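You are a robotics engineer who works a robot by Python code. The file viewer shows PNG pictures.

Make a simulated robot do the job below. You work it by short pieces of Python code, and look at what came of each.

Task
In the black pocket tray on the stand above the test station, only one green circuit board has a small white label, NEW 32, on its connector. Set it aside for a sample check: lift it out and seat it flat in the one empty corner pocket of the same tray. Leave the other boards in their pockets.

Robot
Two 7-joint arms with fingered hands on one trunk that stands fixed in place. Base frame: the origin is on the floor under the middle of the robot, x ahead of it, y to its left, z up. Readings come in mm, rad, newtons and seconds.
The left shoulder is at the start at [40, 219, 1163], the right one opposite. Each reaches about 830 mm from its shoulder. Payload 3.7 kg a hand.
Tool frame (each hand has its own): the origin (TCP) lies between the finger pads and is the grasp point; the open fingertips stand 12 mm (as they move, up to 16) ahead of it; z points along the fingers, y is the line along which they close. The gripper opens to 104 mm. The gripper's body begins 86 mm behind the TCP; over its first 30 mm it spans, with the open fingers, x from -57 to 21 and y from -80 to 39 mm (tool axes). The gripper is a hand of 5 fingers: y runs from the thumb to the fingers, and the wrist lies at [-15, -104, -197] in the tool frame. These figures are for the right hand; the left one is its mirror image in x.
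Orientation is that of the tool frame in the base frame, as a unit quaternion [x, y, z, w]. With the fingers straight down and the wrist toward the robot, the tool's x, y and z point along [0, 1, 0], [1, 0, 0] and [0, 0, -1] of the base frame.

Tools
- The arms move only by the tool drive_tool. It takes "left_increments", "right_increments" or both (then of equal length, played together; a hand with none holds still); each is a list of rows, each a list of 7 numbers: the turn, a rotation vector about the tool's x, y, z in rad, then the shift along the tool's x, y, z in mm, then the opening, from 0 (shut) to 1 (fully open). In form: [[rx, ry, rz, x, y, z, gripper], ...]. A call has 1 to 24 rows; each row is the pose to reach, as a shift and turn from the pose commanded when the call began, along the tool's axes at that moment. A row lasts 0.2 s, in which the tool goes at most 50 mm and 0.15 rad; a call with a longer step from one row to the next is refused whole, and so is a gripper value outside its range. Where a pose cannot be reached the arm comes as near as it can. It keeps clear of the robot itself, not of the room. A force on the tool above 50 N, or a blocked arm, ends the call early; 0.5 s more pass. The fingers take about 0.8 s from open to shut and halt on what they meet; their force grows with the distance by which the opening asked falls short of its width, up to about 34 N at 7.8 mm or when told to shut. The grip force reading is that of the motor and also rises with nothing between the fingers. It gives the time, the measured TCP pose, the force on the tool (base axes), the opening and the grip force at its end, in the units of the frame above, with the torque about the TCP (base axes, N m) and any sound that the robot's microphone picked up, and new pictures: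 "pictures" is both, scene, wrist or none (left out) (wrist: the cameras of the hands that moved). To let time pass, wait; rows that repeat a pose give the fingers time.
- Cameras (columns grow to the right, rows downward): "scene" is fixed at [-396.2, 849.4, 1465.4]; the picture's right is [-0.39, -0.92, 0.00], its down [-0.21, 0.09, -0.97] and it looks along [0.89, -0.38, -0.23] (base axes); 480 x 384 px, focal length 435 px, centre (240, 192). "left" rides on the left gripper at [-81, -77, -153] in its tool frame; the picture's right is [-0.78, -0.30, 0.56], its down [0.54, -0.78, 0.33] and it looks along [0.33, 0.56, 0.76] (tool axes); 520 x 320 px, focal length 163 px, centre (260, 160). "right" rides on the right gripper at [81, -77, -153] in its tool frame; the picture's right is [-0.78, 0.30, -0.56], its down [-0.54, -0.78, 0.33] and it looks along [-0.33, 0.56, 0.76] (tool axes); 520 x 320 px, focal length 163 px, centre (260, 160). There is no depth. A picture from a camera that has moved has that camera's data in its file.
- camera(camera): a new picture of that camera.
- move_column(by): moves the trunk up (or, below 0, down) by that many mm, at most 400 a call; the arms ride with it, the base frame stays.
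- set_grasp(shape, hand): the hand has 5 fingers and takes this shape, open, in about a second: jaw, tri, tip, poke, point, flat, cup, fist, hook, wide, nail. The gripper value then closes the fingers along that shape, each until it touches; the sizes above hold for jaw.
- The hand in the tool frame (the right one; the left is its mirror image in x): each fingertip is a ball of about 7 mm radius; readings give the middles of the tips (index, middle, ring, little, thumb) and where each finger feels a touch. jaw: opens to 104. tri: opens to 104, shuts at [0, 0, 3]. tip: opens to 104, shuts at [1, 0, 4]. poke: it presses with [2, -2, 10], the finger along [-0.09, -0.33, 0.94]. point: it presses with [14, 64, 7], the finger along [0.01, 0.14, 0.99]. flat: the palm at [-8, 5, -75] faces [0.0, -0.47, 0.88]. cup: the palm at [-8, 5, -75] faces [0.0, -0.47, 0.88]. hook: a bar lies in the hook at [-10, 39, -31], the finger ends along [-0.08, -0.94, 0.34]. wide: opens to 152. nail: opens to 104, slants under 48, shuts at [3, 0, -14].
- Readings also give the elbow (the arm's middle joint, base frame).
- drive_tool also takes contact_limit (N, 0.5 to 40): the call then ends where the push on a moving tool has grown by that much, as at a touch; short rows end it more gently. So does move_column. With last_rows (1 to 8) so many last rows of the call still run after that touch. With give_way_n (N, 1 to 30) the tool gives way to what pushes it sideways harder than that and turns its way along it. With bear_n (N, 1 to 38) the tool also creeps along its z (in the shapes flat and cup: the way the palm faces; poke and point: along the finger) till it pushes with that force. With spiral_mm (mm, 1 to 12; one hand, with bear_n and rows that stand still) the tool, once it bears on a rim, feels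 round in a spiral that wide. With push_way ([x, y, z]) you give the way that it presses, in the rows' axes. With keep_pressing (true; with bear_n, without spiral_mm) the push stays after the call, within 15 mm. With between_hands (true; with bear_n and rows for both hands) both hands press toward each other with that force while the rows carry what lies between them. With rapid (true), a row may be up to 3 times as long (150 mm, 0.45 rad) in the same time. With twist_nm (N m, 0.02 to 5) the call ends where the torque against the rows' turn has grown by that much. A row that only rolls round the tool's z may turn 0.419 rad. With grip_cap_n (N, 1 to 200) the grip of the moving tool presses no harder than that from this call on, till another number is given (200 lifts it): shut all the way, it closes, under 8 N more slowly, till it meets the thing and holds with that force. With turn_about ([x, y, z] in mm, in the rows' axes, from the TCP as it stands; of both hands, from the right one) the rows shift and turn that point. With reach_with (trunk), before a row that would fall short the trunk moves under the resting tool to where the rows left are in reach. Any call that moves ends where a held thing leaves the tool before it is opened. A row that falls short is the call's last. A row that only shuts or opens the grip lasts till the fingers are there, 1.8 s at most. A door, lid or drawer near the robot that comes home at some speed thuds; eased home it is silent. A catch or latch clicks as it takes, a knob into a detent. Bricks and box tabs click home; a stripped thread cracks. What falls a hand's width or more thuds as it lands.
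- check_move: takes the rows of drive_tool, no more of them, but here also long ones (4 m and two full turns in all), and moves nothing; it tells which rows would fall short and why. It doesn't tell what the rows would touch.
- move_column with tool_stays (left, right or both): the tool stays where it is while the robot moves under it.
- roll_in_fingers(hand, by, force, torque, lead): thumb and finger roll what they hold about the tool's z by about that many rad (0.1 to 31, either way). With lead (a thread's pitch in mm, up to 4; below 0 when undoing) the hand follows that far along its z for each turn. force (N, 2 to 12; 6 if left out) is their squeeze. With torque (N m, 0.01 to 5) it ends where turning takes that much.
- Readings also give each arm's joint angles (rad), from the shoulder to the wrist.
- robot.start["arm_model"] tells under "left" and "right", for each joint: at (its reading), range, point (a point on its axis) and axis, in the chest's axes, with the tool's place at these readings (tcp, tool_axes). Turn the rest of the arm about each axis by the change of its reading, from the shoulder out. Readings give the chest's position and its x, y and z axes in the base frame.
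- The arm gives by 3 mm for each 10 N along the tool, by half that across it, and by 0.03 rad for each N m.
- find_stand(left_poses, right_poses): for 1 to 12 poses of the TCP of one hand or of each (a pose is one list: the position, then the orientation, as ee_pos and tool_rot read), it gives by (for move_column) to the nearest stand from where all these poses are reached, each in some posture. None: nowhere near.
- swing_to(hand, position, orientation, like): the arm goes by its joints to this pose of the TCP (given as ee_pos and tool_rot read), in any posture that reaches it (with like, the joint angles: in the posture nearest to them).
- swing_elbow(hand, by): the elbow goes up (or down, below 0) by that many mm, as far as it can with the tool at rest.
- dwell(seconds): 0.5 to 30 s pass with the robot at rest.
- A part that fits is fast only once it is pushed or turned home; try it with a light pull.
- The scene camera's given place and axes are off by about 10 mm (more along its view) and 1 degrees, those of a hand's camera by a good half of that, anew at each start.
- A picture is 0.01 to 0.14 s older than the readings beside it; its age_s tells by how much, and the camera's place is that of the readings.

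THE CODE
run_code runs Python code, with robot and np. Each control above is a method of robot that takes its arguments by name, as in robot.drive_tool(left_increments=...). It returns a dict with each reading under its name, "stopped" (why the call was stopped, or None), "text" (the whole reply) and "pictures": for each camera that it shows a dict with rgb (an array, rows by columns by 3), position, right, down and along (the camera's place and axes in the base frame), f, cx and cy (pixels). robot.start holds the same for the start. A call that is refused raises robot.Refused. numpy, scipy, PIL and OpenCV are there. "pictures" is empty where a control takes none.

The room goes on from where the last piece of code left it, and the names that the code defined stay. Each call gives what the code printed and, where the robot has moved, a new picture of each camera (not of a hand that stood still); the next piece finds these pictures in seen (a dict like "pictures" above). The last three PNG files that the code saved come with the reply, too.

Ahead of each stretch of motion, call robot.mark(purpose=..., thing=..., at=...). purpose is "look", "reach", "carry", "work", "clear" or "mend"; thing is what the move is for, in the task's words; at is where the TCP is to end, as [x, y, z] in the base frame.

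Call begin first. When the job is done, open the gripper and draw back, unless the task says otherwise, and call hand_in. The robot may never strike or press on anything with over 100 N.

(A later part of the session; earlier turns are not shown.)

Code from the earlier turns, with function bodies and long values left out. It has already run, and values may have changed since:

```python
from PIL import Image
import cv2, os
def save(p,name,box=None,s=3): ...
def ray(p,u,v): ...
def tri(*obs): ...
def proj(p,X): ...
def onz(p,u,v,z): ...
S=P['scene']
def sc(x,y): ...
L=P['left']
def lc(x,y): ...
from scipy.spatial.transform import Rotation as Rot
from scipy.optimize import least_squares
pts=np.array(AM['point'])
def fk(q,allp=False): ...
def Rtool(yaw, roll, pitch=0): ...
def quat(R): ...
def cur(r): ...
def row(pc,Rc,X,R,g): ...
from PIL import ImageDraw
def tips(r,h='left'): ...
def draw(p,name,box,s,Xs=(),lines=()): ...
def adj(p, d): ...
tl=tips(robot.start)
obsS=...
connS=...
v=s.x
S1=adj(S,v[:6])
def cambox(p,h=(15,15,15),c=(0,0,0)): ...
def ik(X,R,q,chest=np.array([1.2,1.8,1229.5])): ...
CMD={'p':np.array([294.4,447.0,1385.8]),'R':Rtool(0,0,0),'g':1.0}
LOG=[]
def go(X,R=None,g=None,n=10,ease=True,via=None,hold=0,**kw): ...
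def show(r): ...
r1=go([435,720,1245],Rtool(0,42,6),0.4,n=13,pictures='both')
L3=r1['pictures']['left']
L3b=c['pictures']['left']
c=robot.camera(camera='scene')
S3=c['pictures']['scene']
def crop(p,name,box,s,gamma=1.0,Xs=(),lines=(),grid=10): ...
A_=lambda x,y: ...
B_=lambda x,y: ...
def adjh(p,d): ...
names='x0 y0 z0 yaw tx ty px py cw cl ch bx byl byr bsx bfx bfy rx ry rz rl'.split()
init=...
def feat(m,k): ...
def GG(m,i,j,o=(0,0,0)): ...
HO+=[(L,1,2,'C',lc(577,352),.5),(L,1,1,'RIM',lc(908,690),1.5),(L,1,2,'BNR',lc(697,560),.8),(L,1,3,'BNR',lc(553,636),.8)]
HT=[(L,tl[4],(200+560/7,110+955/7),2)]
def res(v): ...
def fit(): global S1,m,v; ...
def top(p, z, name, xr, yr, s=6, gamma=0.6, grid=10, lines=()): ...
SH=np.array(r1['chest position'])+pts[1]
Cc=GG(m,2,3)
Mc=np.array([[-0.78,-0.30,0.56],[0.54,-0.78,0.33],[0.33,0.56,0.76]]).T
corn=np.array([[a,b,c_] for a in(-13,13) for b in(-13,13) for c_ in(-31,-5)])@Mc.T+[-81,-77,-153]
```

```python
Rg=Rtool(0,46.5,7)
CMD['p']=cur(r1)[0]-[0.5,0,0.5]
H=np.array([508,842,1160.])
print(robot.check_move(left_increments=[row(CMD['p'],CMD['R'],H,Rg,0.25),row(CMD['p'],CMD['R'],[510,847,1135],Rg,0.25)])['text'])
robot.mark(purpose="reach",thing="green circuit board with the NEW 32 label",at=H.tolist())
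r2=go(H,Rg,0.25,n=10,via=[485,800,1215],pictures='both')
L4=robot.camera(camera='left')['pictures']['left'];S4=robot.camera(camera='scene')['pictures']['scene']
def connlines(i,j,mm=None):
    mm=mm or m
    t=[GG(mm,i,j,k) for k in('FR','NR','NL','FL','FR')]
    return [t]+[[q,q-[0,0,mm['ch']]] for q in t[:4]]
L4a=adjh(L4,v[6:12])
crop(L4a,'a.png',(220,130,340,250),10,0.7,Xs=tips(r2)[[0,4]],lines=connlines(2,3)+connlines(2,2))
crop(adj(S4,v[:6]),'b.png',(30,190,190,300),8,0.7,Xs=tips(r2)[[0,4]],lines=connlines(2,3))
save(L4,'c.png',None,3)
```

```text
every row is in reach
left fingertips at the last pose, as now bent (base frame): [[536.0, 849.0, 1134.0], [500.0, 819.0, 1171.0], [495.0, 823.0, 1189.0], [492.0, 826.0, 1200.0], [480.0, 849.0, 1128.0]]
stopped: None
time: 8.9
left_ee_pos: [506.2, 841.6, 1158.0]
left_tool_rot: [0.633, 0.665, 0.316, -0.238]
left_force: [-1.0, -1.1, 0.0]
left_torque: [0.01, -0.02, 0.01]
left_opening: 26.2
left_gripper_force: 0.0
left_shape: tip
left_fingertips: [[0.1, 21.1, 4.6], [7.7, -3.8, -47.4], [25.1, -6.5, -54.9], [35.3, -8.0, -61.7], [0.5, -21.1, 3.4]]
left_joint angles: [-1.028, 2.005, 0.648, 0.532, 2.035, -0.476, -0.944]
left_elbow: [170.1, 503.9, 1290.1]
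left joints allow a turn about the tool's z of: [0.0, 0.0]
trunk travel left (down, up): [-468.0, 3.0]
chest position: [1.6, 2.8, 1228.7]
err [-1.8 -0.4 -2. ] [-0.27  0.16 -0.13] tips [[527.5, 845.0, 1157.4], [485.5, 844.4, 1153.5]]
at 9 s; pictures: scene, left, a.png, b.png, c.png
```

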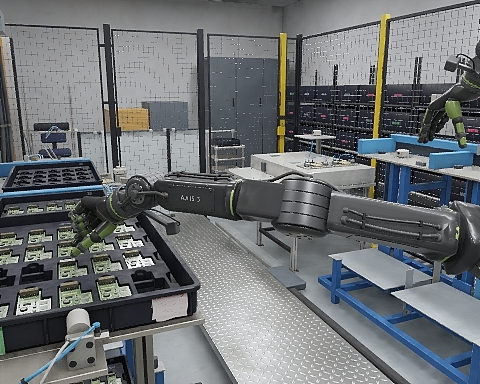

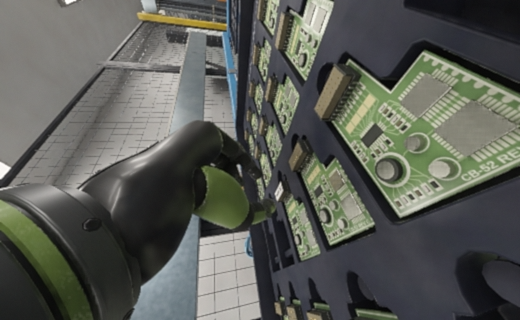

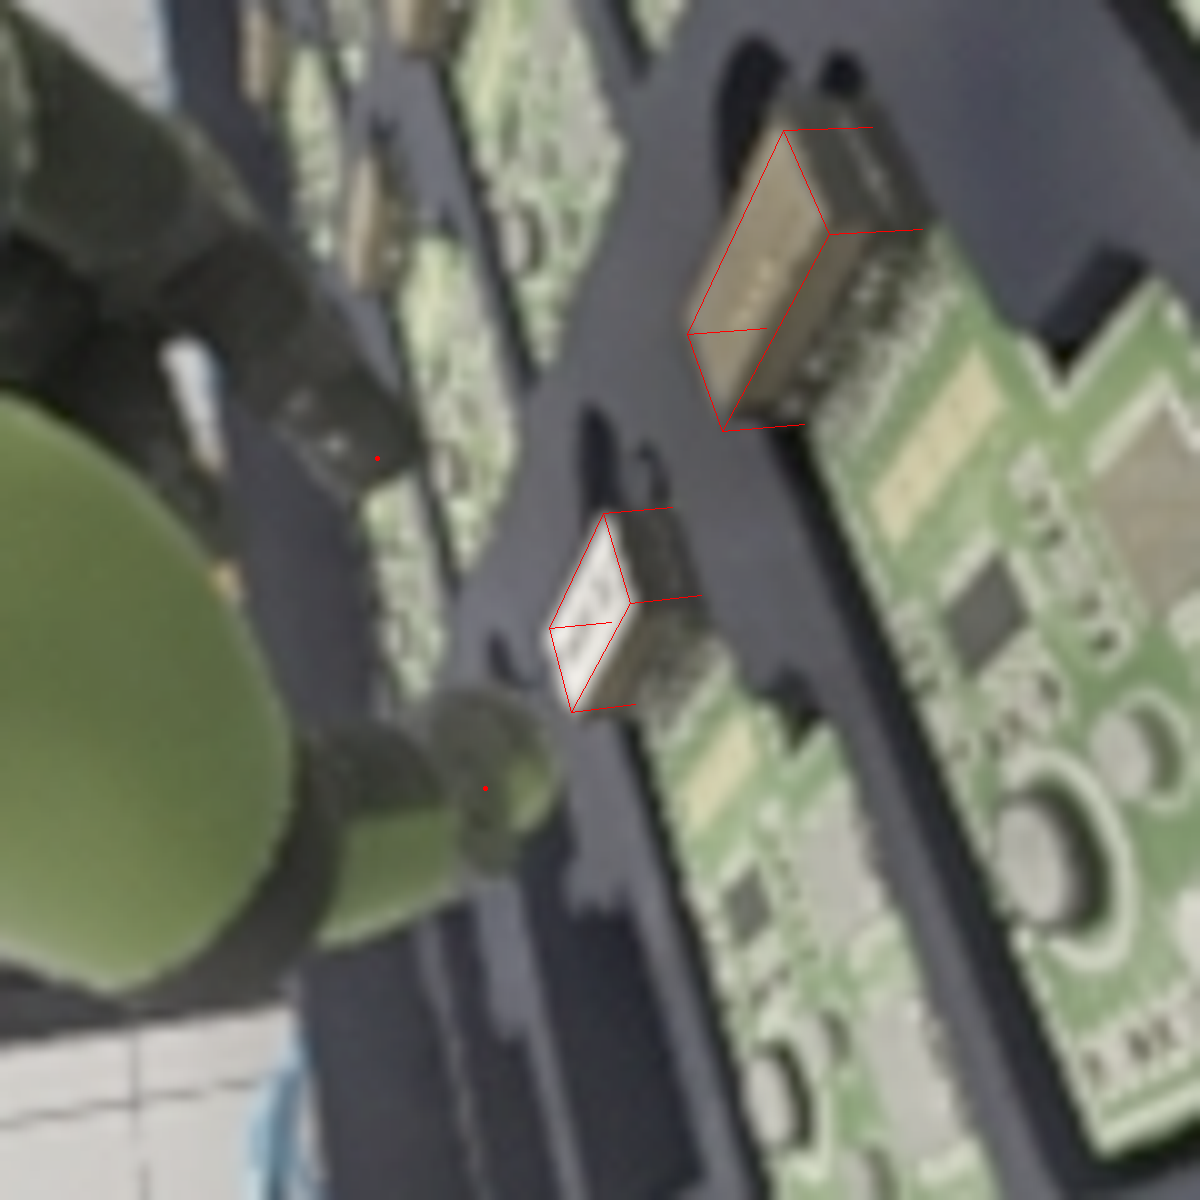

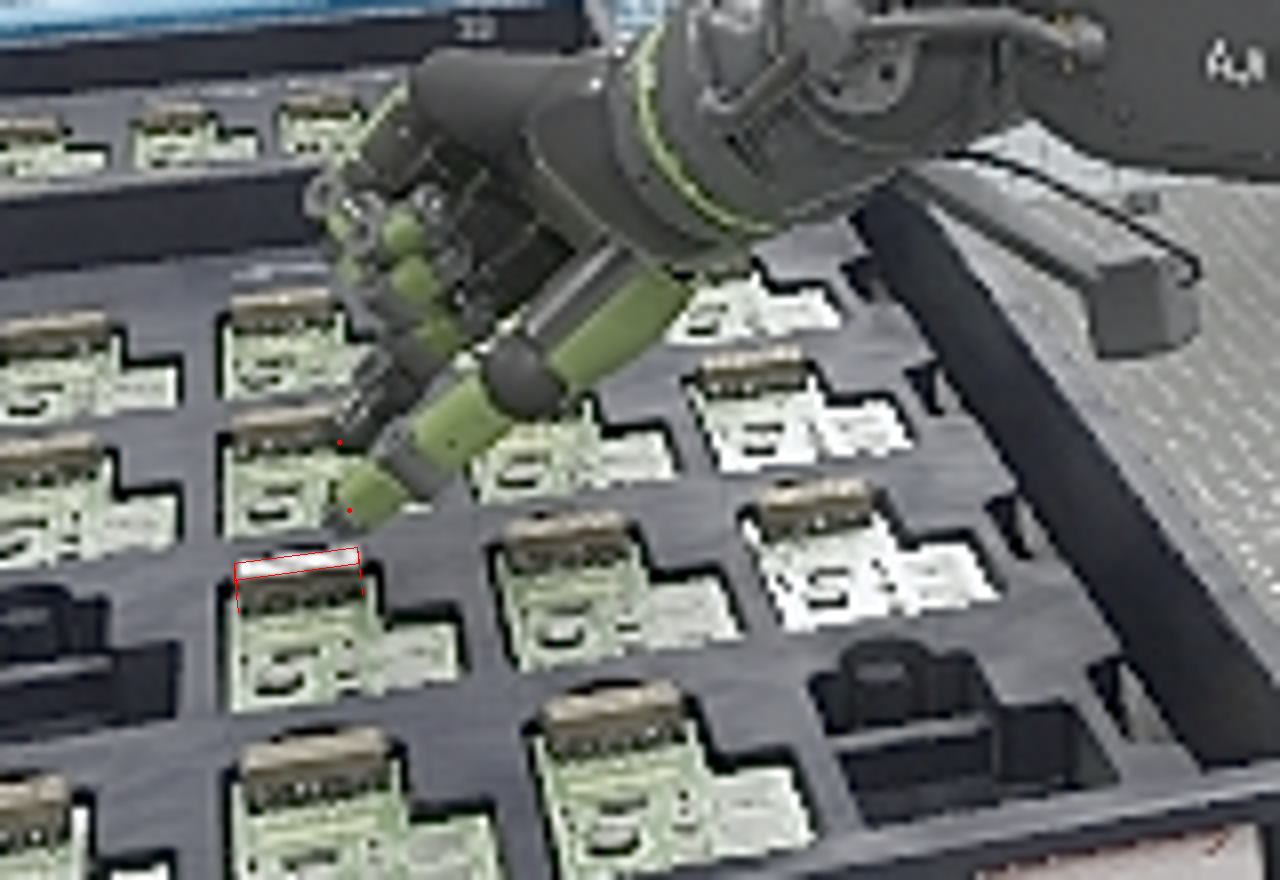

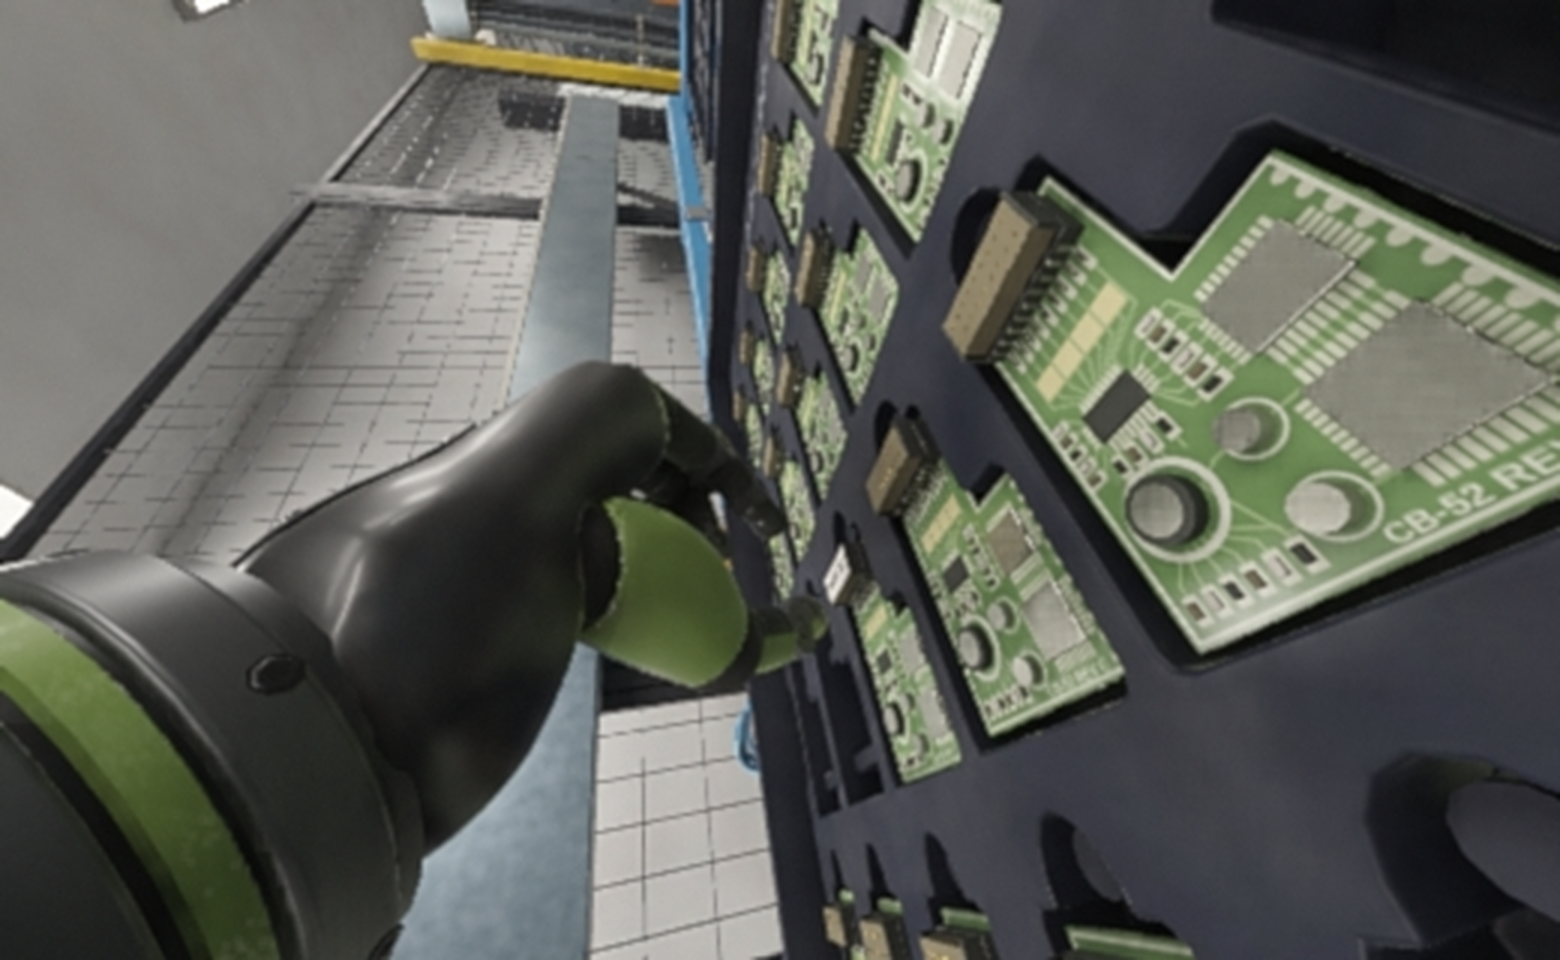

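```python
def boardlines(i,j):
    z=-m['ch'];Q=[(m['bx'],m['byl']),(m['bx'],m['byr']),(m['bsx'],m['byr']),(m['bsx'],m['bfy']),(m['bfx'],m['bfy']),(m['bfx'],m['byl']),(m['bx'],m['byl'])]
    return [[GG(m,i,j,(a,b,z)) for a,b in Q]]
crop(L4a,'a.png',(305,30,455,140),10,0.6,lines=[])
crop(L4a,'b.png',(280,170,430,290),10,0.6,lines=boardlines(2,1)+boardlines(2,2)+boardlines(2,3))
top(L4a,m['z0']-m['ch'],'c.png',(390,550),(670,890),6)
```

```text
at 9 s; pictures: a.png, b.png, c.png
```

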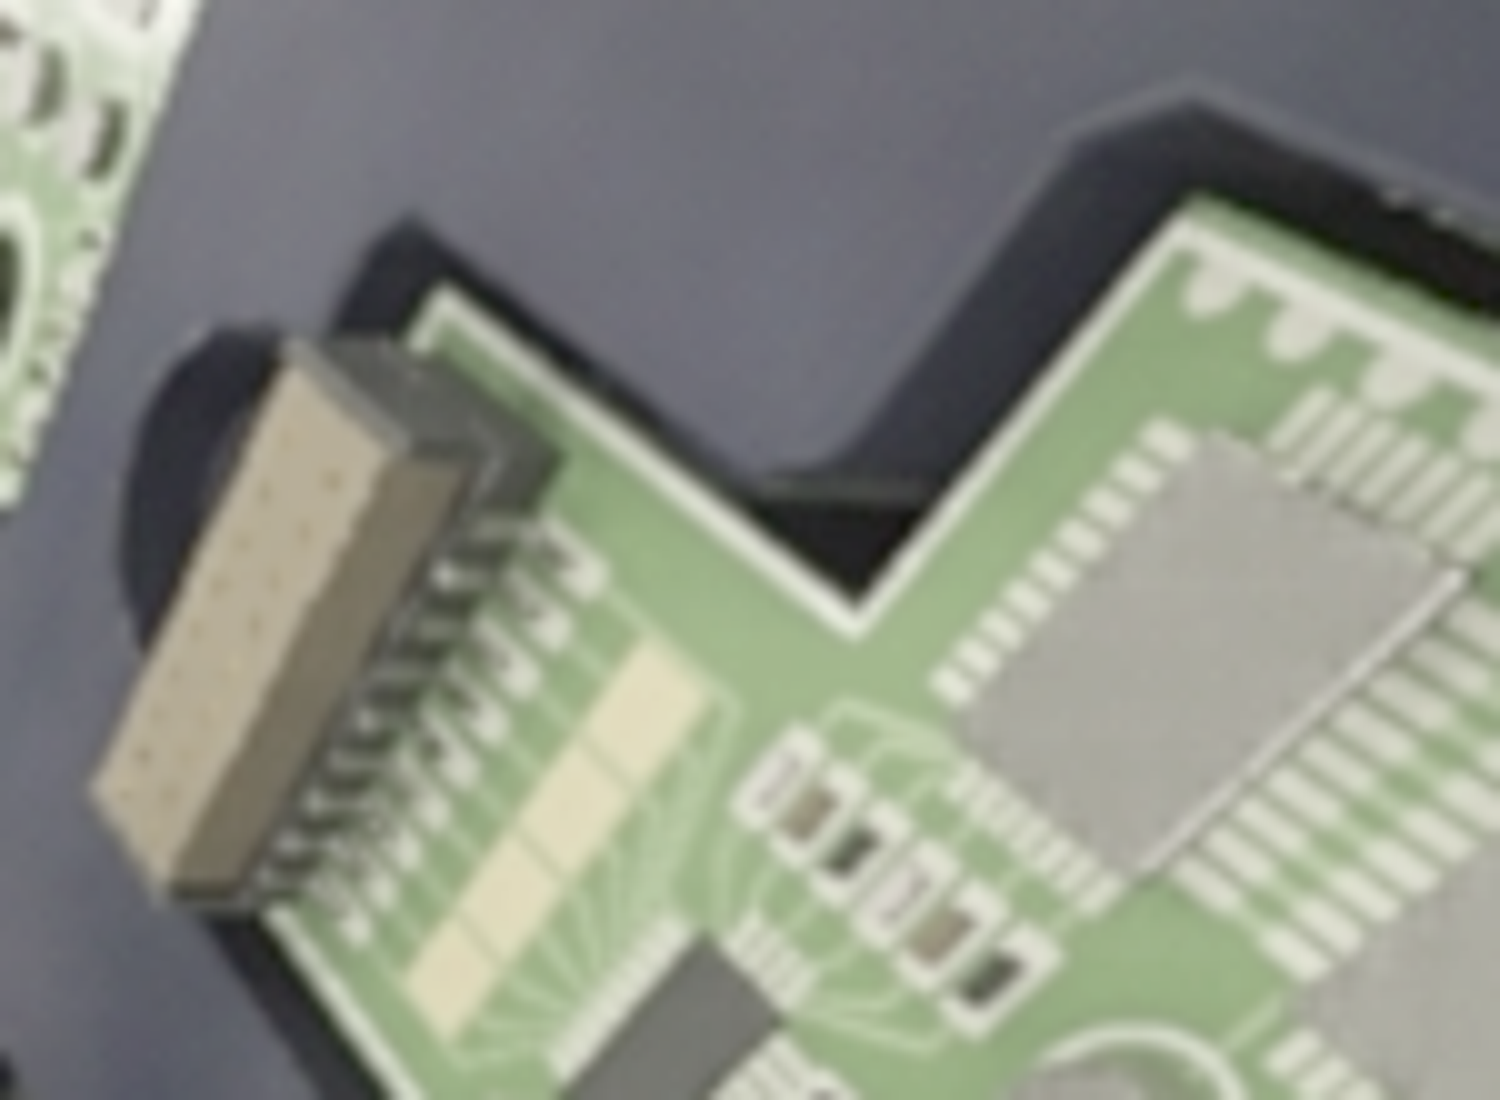

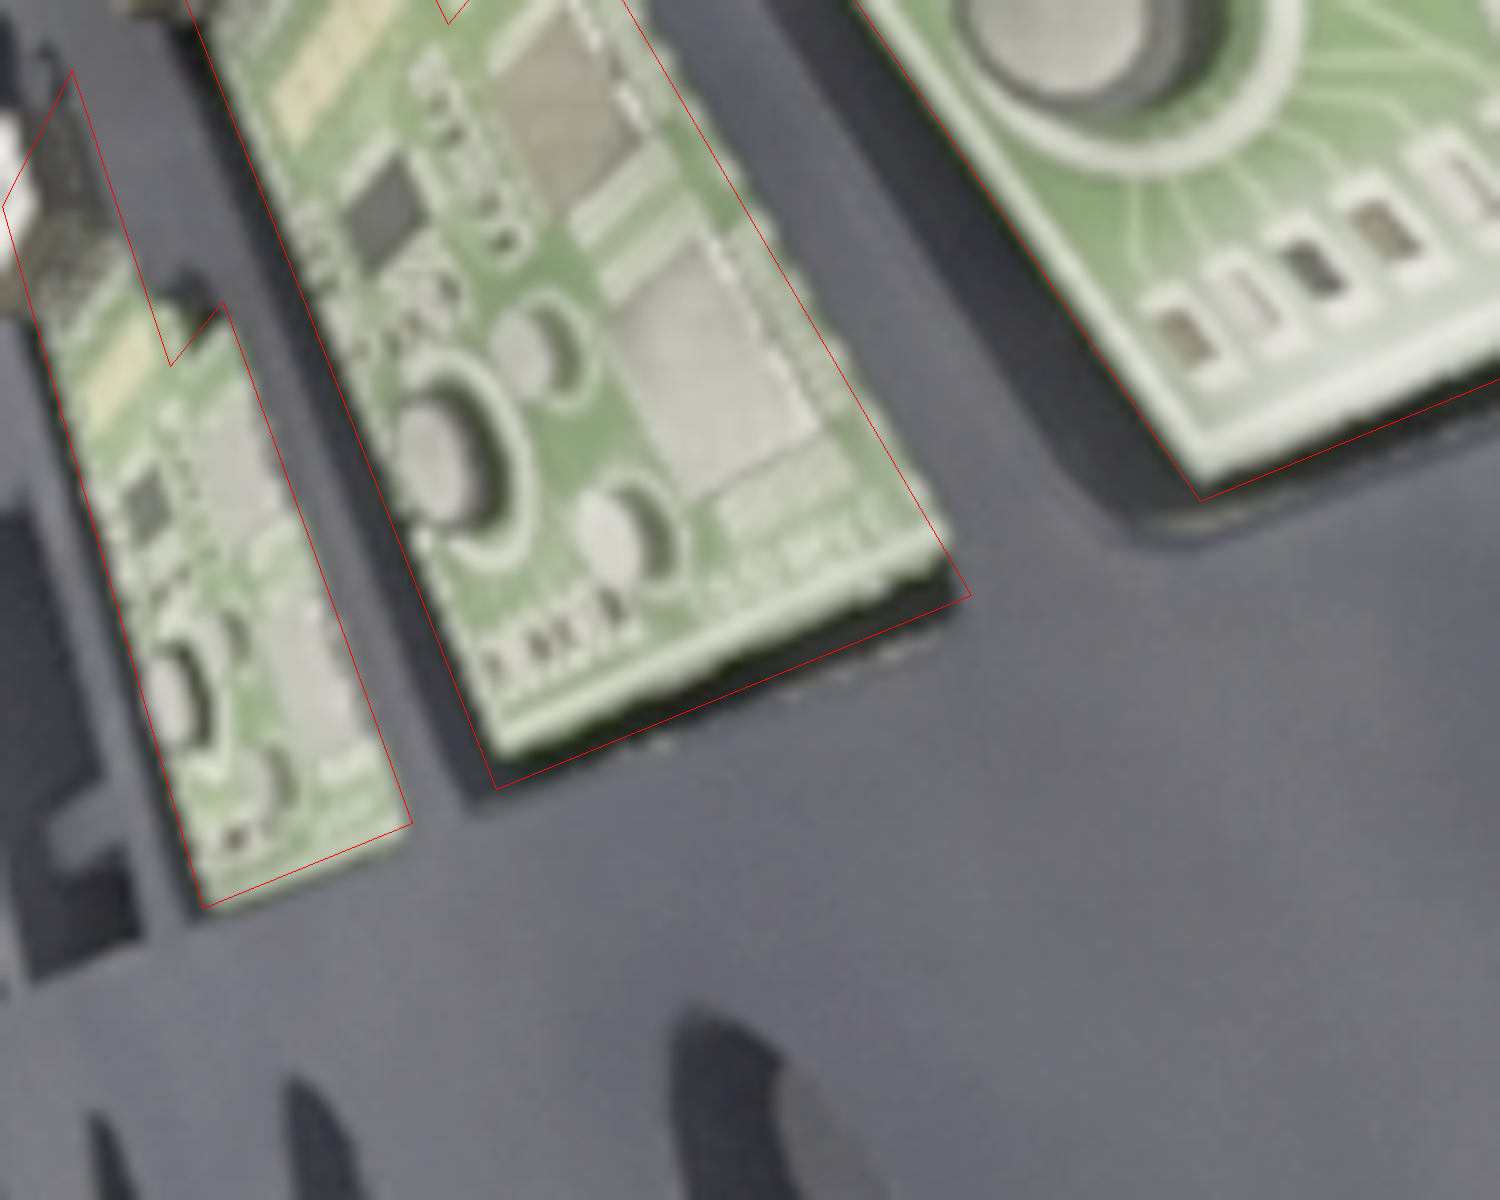

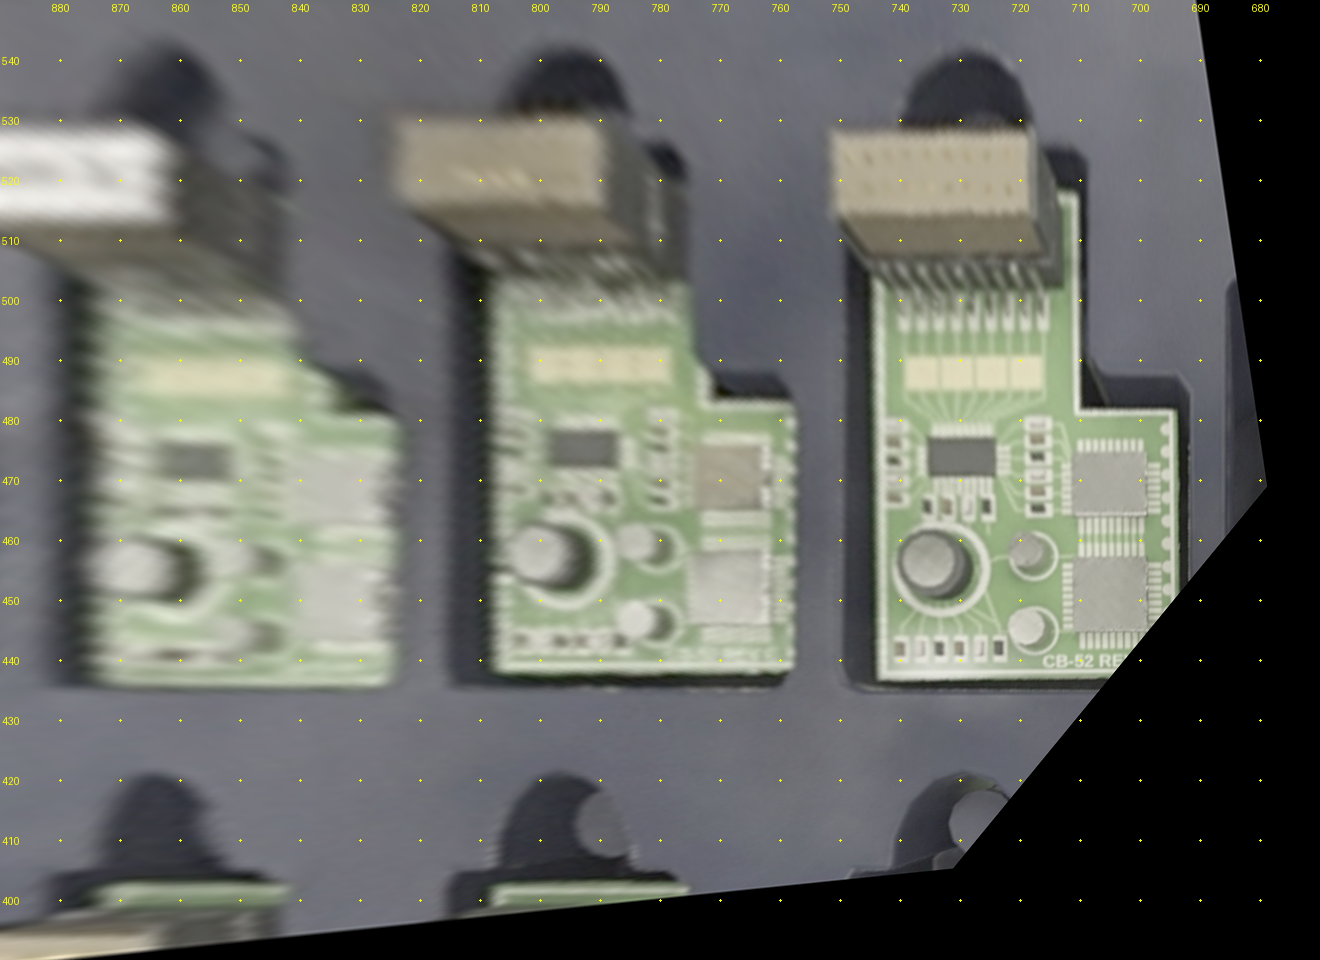

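```python
A4=lambda x,y:(305+x/10,30+y/10);B4=lambda x,y:(280+x/10,170+y/10);C4=lambda x,y:(220+x/10,130+y/10)
for k,xy in dict(FR=(288,340),NR=(408,447),NL=(165,897),FL=(88,792),bNR=(562,460),BF=(443,288),BS=(1185,212),BI=(855,608)).items(): HO.append((L4,2,1,k,A4(*xy),0.4))
HO+=[(L4,2,1,'BNL',B4(1200,478),.5),(L4,2,2,'BNL',B4(500,752),.5),(L4,2,3,'BNL',B4(210,905),.6)]
for k,xy in dict(FR=(783,118),NR=(828,232),NL=(725,425),FL=(688,322)).items(): HO.append((L4,2,2,k,C4(*xy),0.6))
for k,xy in dict(FR=(604,515),NR=(630,603),NL=(572,712),FL=(549,628),BI=(790,752)).items(): HO.append((L4,2,3,k,C4(*xy),0.5))
HO+=[(L4,2,2,'BI',C4(1060,382),.6),(L3b,2,1,'BI',B_(820,490),.6)]
# drop board corners that the pocket's edge hides
HO=[o for o in HO if not(o[3] in('BNR','BS') and o[0] is not L4)]
# pocket features on the tray's surface (no board offset): near-left corner, far-right corner
HO+=[(L4,2,1,'PNL',B4(1150,555),1.0),(L4,2,2,'PNL',B4(472,818),.7),(L4,2,3,'PNL',B4(188,930),.7),(L4,2,1,'PFR',A4(410,212),.6),
     (L3b,1,1,'PNL',A_(848,1217),.7),(L3b,1,1,'PFR',A_(595,230),.7),(L3b,1,1,'PFL',A_(388,333),.7),(L3b,2,1,'PNL',B_(815,1000),.7),(L3b,2,1,'PFR',B_(660,280),.7),(L3b,1,2,'PNL',A_(435,1202),.7),(L3b,2,2,'PNL',B_(562,1208),.7),(L3b,1,1,'PNR',A_(1447,1230),.8)]
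boards=[(1,2),(1,3),(2,1),(2,2),(2,3)]
for b in boards:
    for t in 'xyr': names.append(f'o{b[0]}{b[1]}{t}');init[names[-1]]=0.
for k,val in dict(sz=-7,pnx=-75,pl=19,pr=-36,pfx=12,pfr=-19).items(): names.append(k);init[k]=val
feat0=feat
def feat(m,k):
    if k=='BI': return (m['bsx'],m['bfy'],-m['ch'])
    if k[0]=='P': return {'PNL':(m['pnx'],m['pl'],m['sz']),'PNR':(m['pnx'],m['pr'],m['sz']),'PFL':(m['pfx'],m['pl'],m['sz']),'PFR':(m['pfx'],m['pfr'],m['sz'])}[k]
    return feat0(m,k)
def GG(m,i,j,o=(0,0,0),off=True):
    if isinstance(o,str):
        if o[0] in 'PR': off=False
        o=feat(m,o)
    o=np.array(o,float)
    if off and (i,j) in boards:
        a=m[f'o{i}{j}r'];o=o+[m[f'o{i}{j}x']-a*o[1],m[f'o{i}{j}y']+a*(o[0]+33),0]
    return np.array([m['x0'],m['y0'],m['z0']])+Rot.from_rotvec([m['tx'],m['ty'],m['yaw']]).apply(np.array([(i-1)*m['px'],(j-1)*m['py'],0])+o)
res0=res
def res(v):
    m=dict(zip(names,v[12:]))
    return np.r_[res0(v),[m[f'o{b[0]}{b[1]}{t}']/sg for b in boards for t,sg in zip('xyr',(1,1,0.012))]]
HT+=[(L4,tips(r2)[0],C4(362,445),1.5),(L4,tips(r2)[4],C4(492,760),1.5)]
obsS.append((tips(r2)[4],(30+352/8,190+512/8)))
s=fit()
```

```text
cost 61.7 227 max 2.5
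[-1.0000e-04 -6.1000e-03  8.7000e-03 -3.2731e+00  4.4226e+00  4.5333e+00
  1.1400e-02  1.0000e-02 -6.8000e-03 -3.4529e+00  4.7881e+00  2.0603e+00]
{'x0': (389.842, 1.123), 'y0': (727.955, 0.858), 'z0': (1132.28, 0.834), 'yaw': (-0.002, 0.002), 'tx': (0.002, 0.002), 'ty': (0.002, 0.002), 'px': (120.138, 0.374), 'py': (65.162, 0.26), 'cw': (12.701, 0.261), 'cl': (29.933, 0.274), 'ch': (10.39, 0.251), 'bx': (-74.031, 0.413), 'byl': (17.411, 0.449), 'byr': (-34.156, 0.28), 'bsx': (-27.506, 0.293), 'bfx': (9.718, 0.416), 'bfy': (-17.884, 0.225), 'rx': (-132.953, 2.713), 'ry': (-68.479, 1.953), 'rz': (20.66, 2.342), 'rl': (572.614, 12.72), 'o12x': (-0.245, 0.513), 'o12y': (-0.066, 0.552), 'o12r': (0.005, 0.008), 'o13x': (-0.378, 0.623), 'o13y': (0.298, 0.652), 'o13r': (-0.004, 0.011), 'o21x': (-0.147, 0.479), 'o21y': (0.24, 0.488), 'o21r': (0.012, 0.004), 'o22x': (0.701, 0.435), 'o22y': (-0.195, 0.46), 'o22r': (0.007, 0.007), 'o23x': (-0.924, 0.446), 'o23y': (0.082, 0.572), 'o23r': (0.005, 0.009), 'sz': (-7.447, 0.628), 'pnx': (-76.68, 0.597), 'pl': (18.746, 0.911), 'pr': (-35.65, 0.925), 'pfx': (12.72, 0.826), 'pfr': (-19.691, 0.664)}
label [ 509.3  858.3 1132.3] dest [ 389.8  728.  1132.3]
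at 9 s; pictures: none, as the robot has not moved
```

```python
p2,R2=cur(r2)
cc=p2+corn@R2.T
print('model housing low',cc[cc[:,2].argmin()].round(),[proj(S1,q).round(0).tolist() for q in cc],'seen box',30+1088/8,30+1200/8,190+260/8,190+358/8)
G=np.array([509.0,847.3,1133.6])
print('wrist now',np.linalg.norm(p2+R2@[15,-104.4,-197.2]-SH),'at grasp',np.linalg.norm(G+Rg@[15,-104.4,-197.2]-SH),'low corner',(G+corn@Rg.T)[:,2].min())
CMD['p']=p2.copy()
ck=robot.check_move(left_increments=[row(p2,Rg,G,Rg,0.21),row(p2,Rg,G+[0,0,15],Rg,0.21)])['text'];print(ck)
if ck.startswith('every'):
    robot.mark(purpose="reach",thing="green circuit board with the NEW 32 label",at=G.tolist())
    r3=go(G,Rg,0.21,n=10,via=[509,847,1152],contact_limit=3,pictures='both')
    L5=robot.camera(camera='left')['pictures']['left'];S5=robot.camera(camera='scene')['pictures']['scene']
    crop(adjh(L5,v[6:12]),'a.png',(225,150,305,230),14,0.6,Xs=tips(r3)[[0,4]],lines=connlines(2,3))
    crop(adj(S5,v[:6]),'b.png',(30,200,190,300),8,0.7,Xs=tips(r3)[[0,4]],lines=connlines(2,3))
```

```text
model housing low [ 429.  662. 1183.] [[179.0, 222.0], [167.0, 224.0], [173.0, 225.0], [162.0, 227.0], [181.0, 235.0], [170.0, 236.0], [176.0, 238.0], [164.0, 240.0]] seen box 166.0 180.0 222.5 234.75
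wrist now 602.1851394151051 at grasp 605.6270232465217 low corner 1157.8619658875978
every row is in reach
left fingertips at the last pose, as now bent (base frame): [[530.0, 850.0, 1149.0], [500.0, 819.0, 1186.0], [495.0, 824.0, 1203.0], [493.0, 827.0, 1216.0], [489.0, 849.0, 1144.0]]
stopped: None
time: 11.2
left_ee_pos: [508.7, 846.8, 1135.0]
left_tool_rot: [0.633, 0.665, 0.316, -0.238]
left_force: [-0.1, -0.4, 0.4]
left_torque: [0.0, 0.02, 0.01]
left_opening: 22.6
left_gripper_force: 0.0
left_shape: tip
left_fingertips: [[0.5, 18.3, 4.7], [7.7, -3.8, -47.4], [25.1, -6.5, -54.9], [35.3, -8.0, -61.7], [-0.4, -18.7, 3.1]]
left_touch: [-, -, -, -, [-2.2, -22.3, 12.0]]
left_joint angles: [-1.157, 2.012, 0.726, 0.473, 2.122, -0.445, -1.021]
left_elbow: [183.0, 499.3, 1277.5]
left joints allow a turn about the tool's z of: [0.0, 0.0]
trunk travel left (down, up): [-468.0, 3.0]
chest position: [1.5, 2.6, 1228.7]
err [-0.3 -0.5  1.4] [-0.27  0.16 -0.13] tips [[527.2, 850.5, 1134.3], [490.4, 848.8, 1130.4]]
at 11 s; pictures: scene, left, a.png, b.png
```

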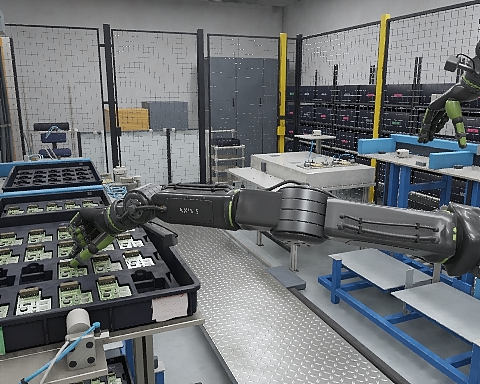

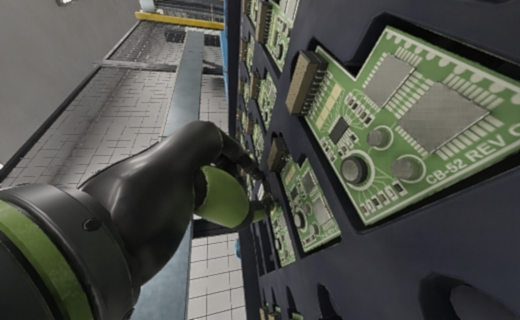

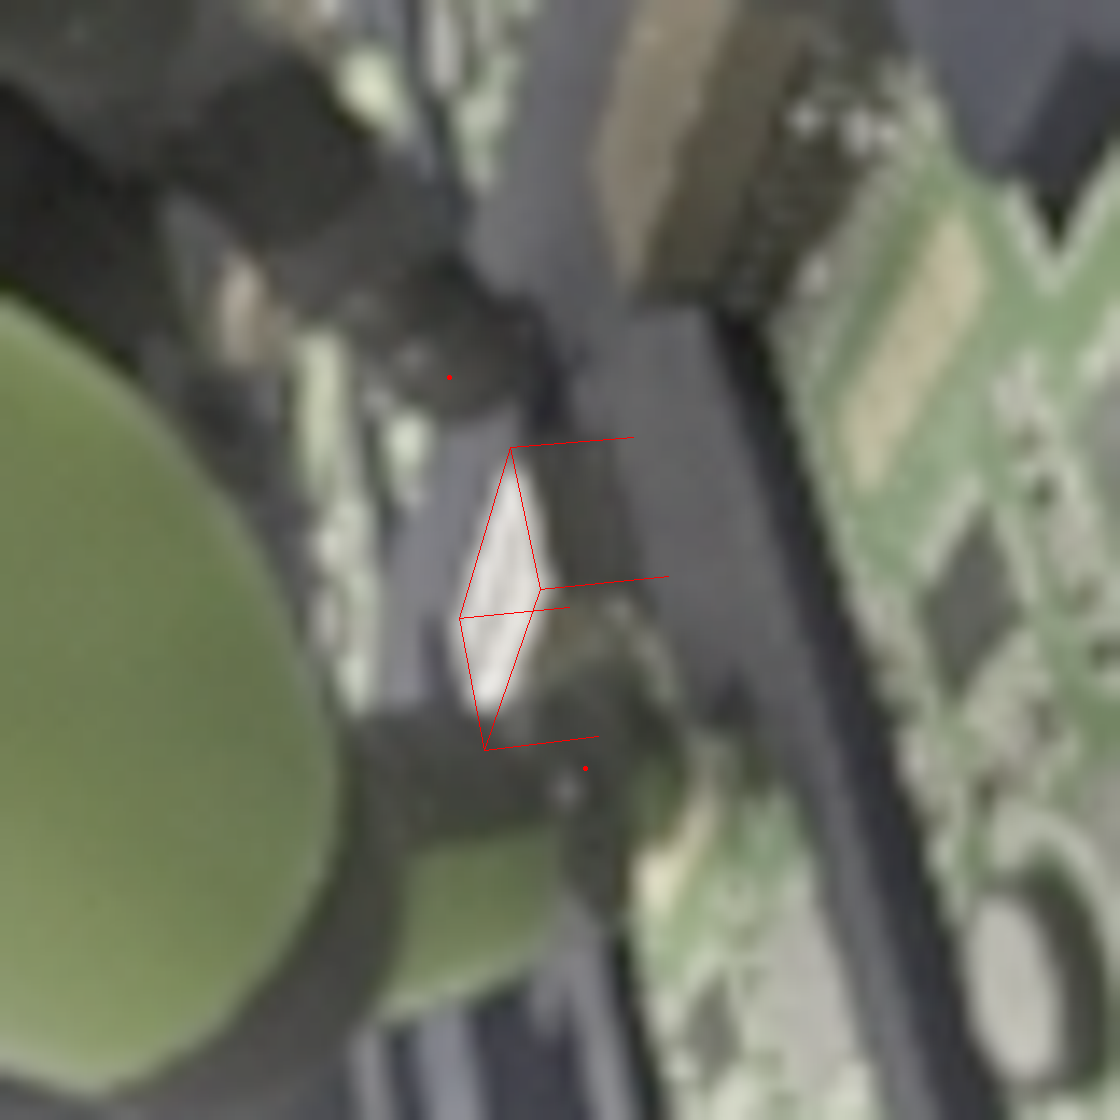

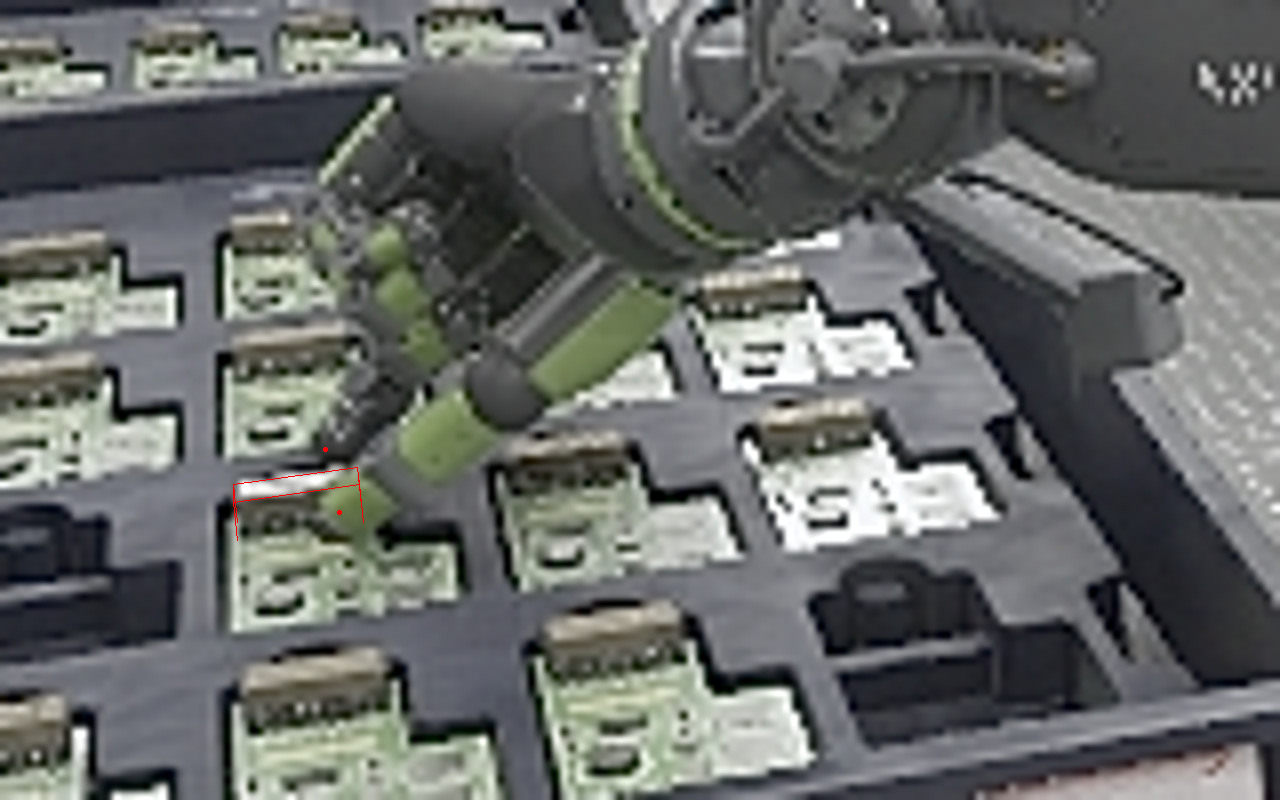

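```python
Rg2=Rtool(0,48.8,4)
G2=np.array([509.5,847.2,1132.4])
print('wrist',np.linalg.norm(G2+Rg2@[15,-104.4,-197.2]-SH),'low corner',(G2+corn@Rg2.T)[(G2+corn@Rg2.T)[:,2].argmin()])
ck=robot.check_move(left_increments=[row(CMD['p'],CMD['R'],G2,Rg2,0.17),row(CMD['p'],CMD['R'],G2+[0,0,12],Rg2,0.17)])['text'];print(ck)
if ck.startswith('every'):
    robot.mark(purpose="reach",thing="green circuit board with the NEW 32 label",at=G2.tolist())
    r4=go(G2,Rg2,0.17,n=4,contact_limit=4)
    if not r4['stopped'] and np.linalg.norm(r4['left_force'])<4:
        r5=go(CMD['p'],None,0.0,n=1,hold=1,grip_cap_n=14,pictures='both')
    L6=robot.camera(camera='left')['pictures']['left'];S6=robot.camera(camera='scene')['pictures']['scene']
    rr=LOG[-1]
    crop(adjh(L6,v[6:12]),'a.png',(225,150,325,280),9,0.6,Xs=tips(rr)[[0,4]],lines=connlines(2,3)+boardlines(2,3))
    crop(adj(S6,v[:6]),'b.png',(30,200,190,300),8,0.7,Xs=tips(rr)[[0,4]],lines=connlines(2,3))
```

```text
wrist 605.4672565980912 low corner [ 434.29055781  665.72726785 1153.41935041]
every row is in reach
left fingertips at the last pose, as now bent (base frame): [[528.0, 850.0, 1143.0], [503.0, 817.0, 1181.0], [499.0, 822.0, 1199.0], [497.0, 824.0, 1212.0], [491.0, 849.0, 1141.0]]
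stopped: None
time: 12.5
left_ee_pos: [511.0, 847.9, 1133.3]
left_tool_rot: [0.633, 0.656, 0.312, -0.268]
left_force: [-0.8, 0.7, 3.2]
left_torque: [-0.04, -0.04, 0.02]
left_opening: 17.8
left_gripper_force: 4.9
left_shape: tip
left_fingertips: [[-0.7, 12.4, 2.5], [8.0, -4.0, -53.9], [25.4, -6.6, -62.2], [35.9, -7.0, -68.2], [0.2, -12.0, 2.2]]
left_touch: [[-1.4, 7.6, 2.8], -, -, -, [-0.3, -7.1, 2.2]]
left_joint angles: [-1.169, 2.049, 0.663, 0.452, 2.108, -0.443, -0.99]
left_elbow: [190.8, 495.0, 1279.7]
left joints allow a turn about the tool's z of: [0.0, 0.0]
trunk travel left (down, up): [-468.0, 3.0]
chest position: [1.9, 3.8, 1229.3]
err [1.5 0.7 0.9] [-0.36 -0.02  0.21] tips [[523.5, 849.4, 1132.0], [499.1, 849.6, 1131.2]]
stopped: None
time: 13.4
left_ee_pos: [511.2, 848.1, 1133.7]
left_tool_rot: [0.632, 0.656, 0.313, -0.268]
left_force: [1.2, 0.8, 2.6]
left_mean force: [-0.03, 0.28, 2.33]
left_torque: [0.01, -0.06, 0.0]
left_opening: 16.8
left_gripper_force: 13.3
left_shape: tip
left_fingertips: [[-2.1, 12.1, 2.1], [8.6, -1.3, -58.8], [25.1, -5.1, -64.9], [37.2, -5.6, -70.2], [0.0, -11.8, 2.4]]
left_touch: [[-3.1, 9.0, 3.1], -, -, -, [-1.6, -6.1, 2.1]]
left_joint angles: [-1.166, 2.047, 0.661, 0.454, 2.107, -0.442, -0.988]
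left_elbow: [190.8, 495.0, 1279.7]
left joints allow a turn about the tool's z of: [0.0, 0.0]
trunk travel left (down, up): [-468.0, 3.0]
chest position: [1.9, 4.0, 1229.3]
err [1.7 0.9 1.3] [-0.25 -0.13  0.26] tips [[523.5, 848.3, 1131.6], [499.5, 849.8, 1131.3]]
at 13 s; pictures: scene, left, a.png, b.png
```

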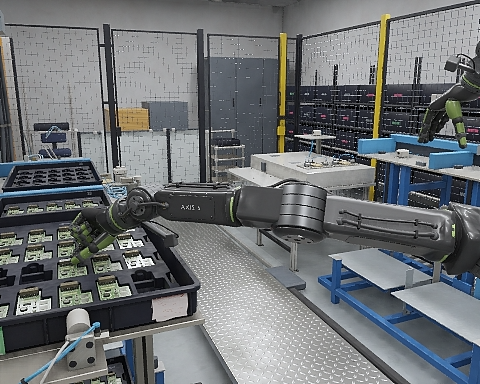

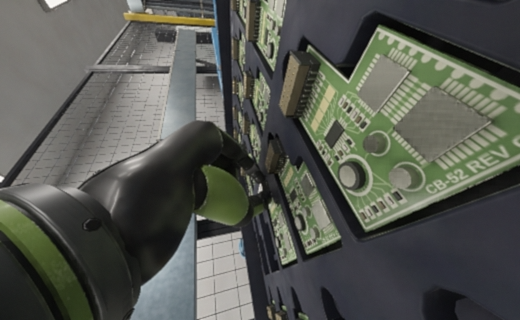

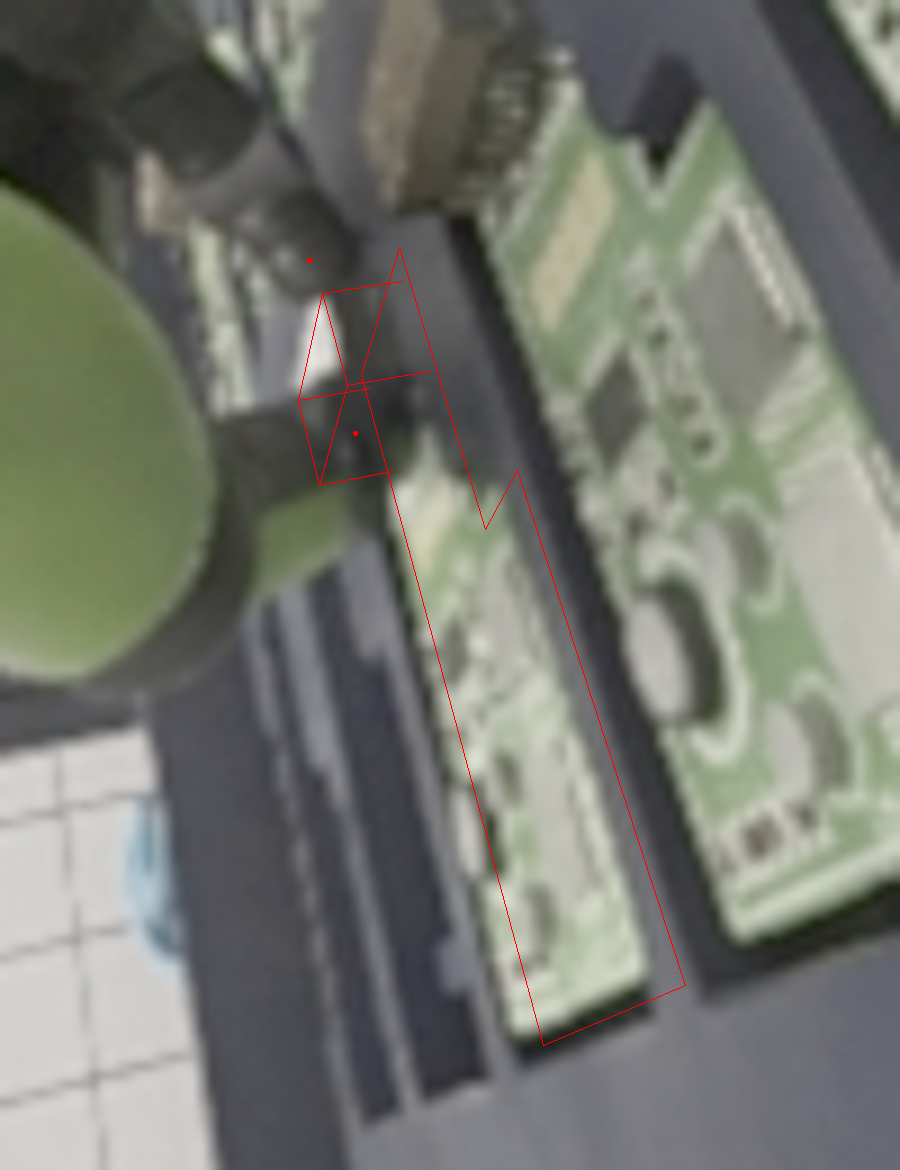

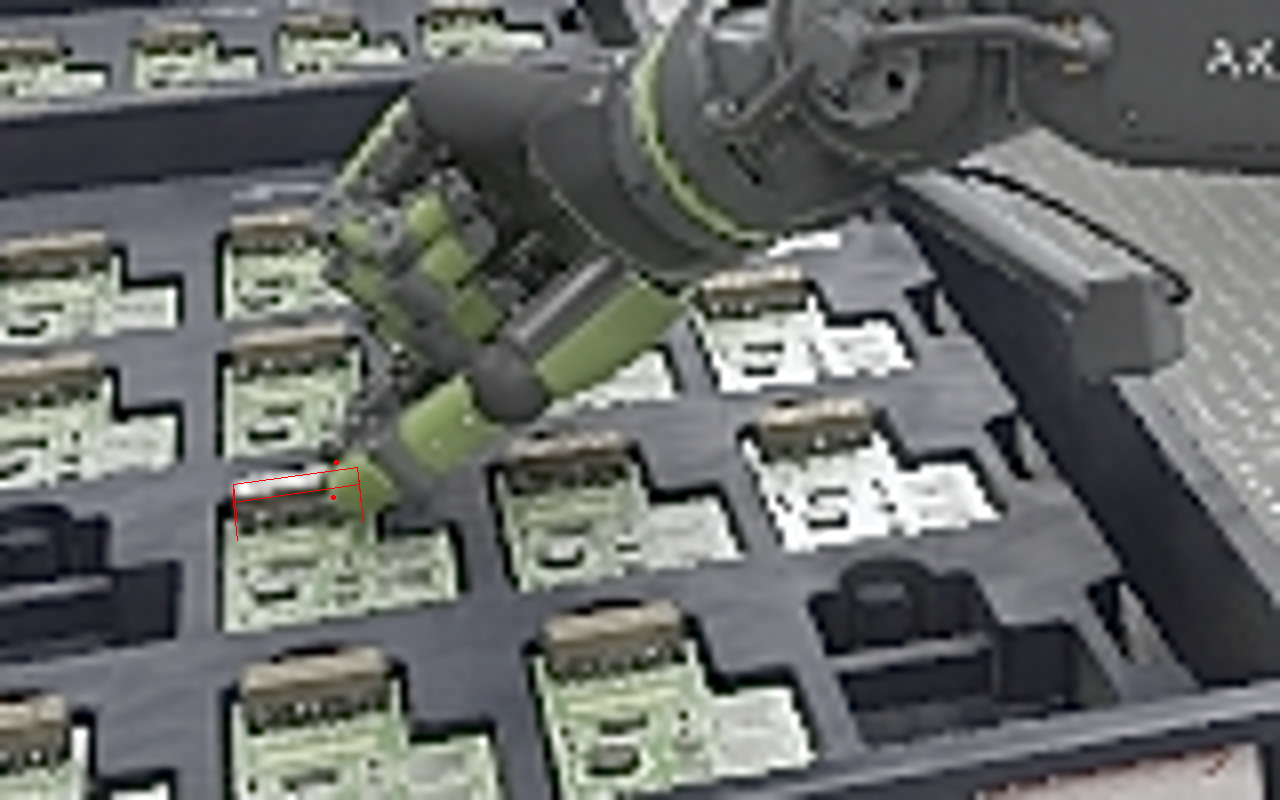

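```python
U=CMD['p']+[-1.5,-1.0,27]
ck=robot.check_move(left_increments=[row(CMD['p'],CMD['R'],U,Rg2,0)])['text'];print(ck)
if ck.startswith('every'):
    robot.mark(purpose="carry",thing="green circuit board with the NEW 32 label",at=U.tolist())
    r6=go(U,None,0.0,n=8,pictures='both')
    L7=robot.camera(camera='left')['pictures']['left'];S7=robot.camera(camera='scene')['pictures']['scene']
    d=cur(r6)[0]-cur(r5)[0]
    sh=lambda Ls,d:[[q+d for q in Ln] for Ln in Ls]
    crop(adjh(L7,v[6:12]),'a.png',(225,150,325,280),9,0.6,Xs=tips(r6)[[0,4]],lines=sh(connlines(2,3)+boardlines(2,3),d))
    crop(adj(S7,v[:6]),'b.png',(30,210,130,290),12,0.7,Xs=tips(r6)[[0,4]],lines=sh(connlines(2,3)+boardlines(2,3),d))
```

```text
every row is in reach
left fingertips at the last pose, as now bent (base frame): [[520.0, 847.0, 1157.0], [503.0, 808.0, 1204.0], [499.0, 814.0, 1221.0], [497.0, 818.0, 1233.0], [497.0, 848.0, 1158.0]]
stopped: None
time: 15.4
left_ee_pos: [509.3, 846.0, 1159.2]
left_tool_rot: [0.634, 0.656, 0.311, -0.269]
left_force: [-0.2, 0.2, 0.0]
left_torque: [0.0, 0.02, -0.03]
left_opening: 15.7
left_gripper_force: 14.1
left_shape: tip
left_fingertips: [[-1.0, 12.3, 3.2], [7.5, -1.8, -58.7], [25.1, -5.1, -64.9], [37.2, -5.6, -70.2], [0.4, -12.1, 2.5]]
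left_touch: [[-0.7, 6.6, 3.1], -, -, -, [0.0, -7.4, 1.7]]
left_joint angles: [-1.087, 2.056, 0.644, 0.452, 2.068, -0.499, -0.983]
left_elbow: [187.2, 491.6, 1290.1]
left joints allow a turn about the tool's z of: [0.0, 0.0]
trunk travel left (down, up): [-468.0, 3.0]
chest position: [2.6, 5.1, 1229.8]
err [ 1.3 -0.2 -0.2] [-0.39  0.17  0.2 ] tips [[521.8, 847.8, 1157.2], [497.3, 848.1, 1157.0]]
at 15 s; pictures: scene, left, a.png, b.png
```

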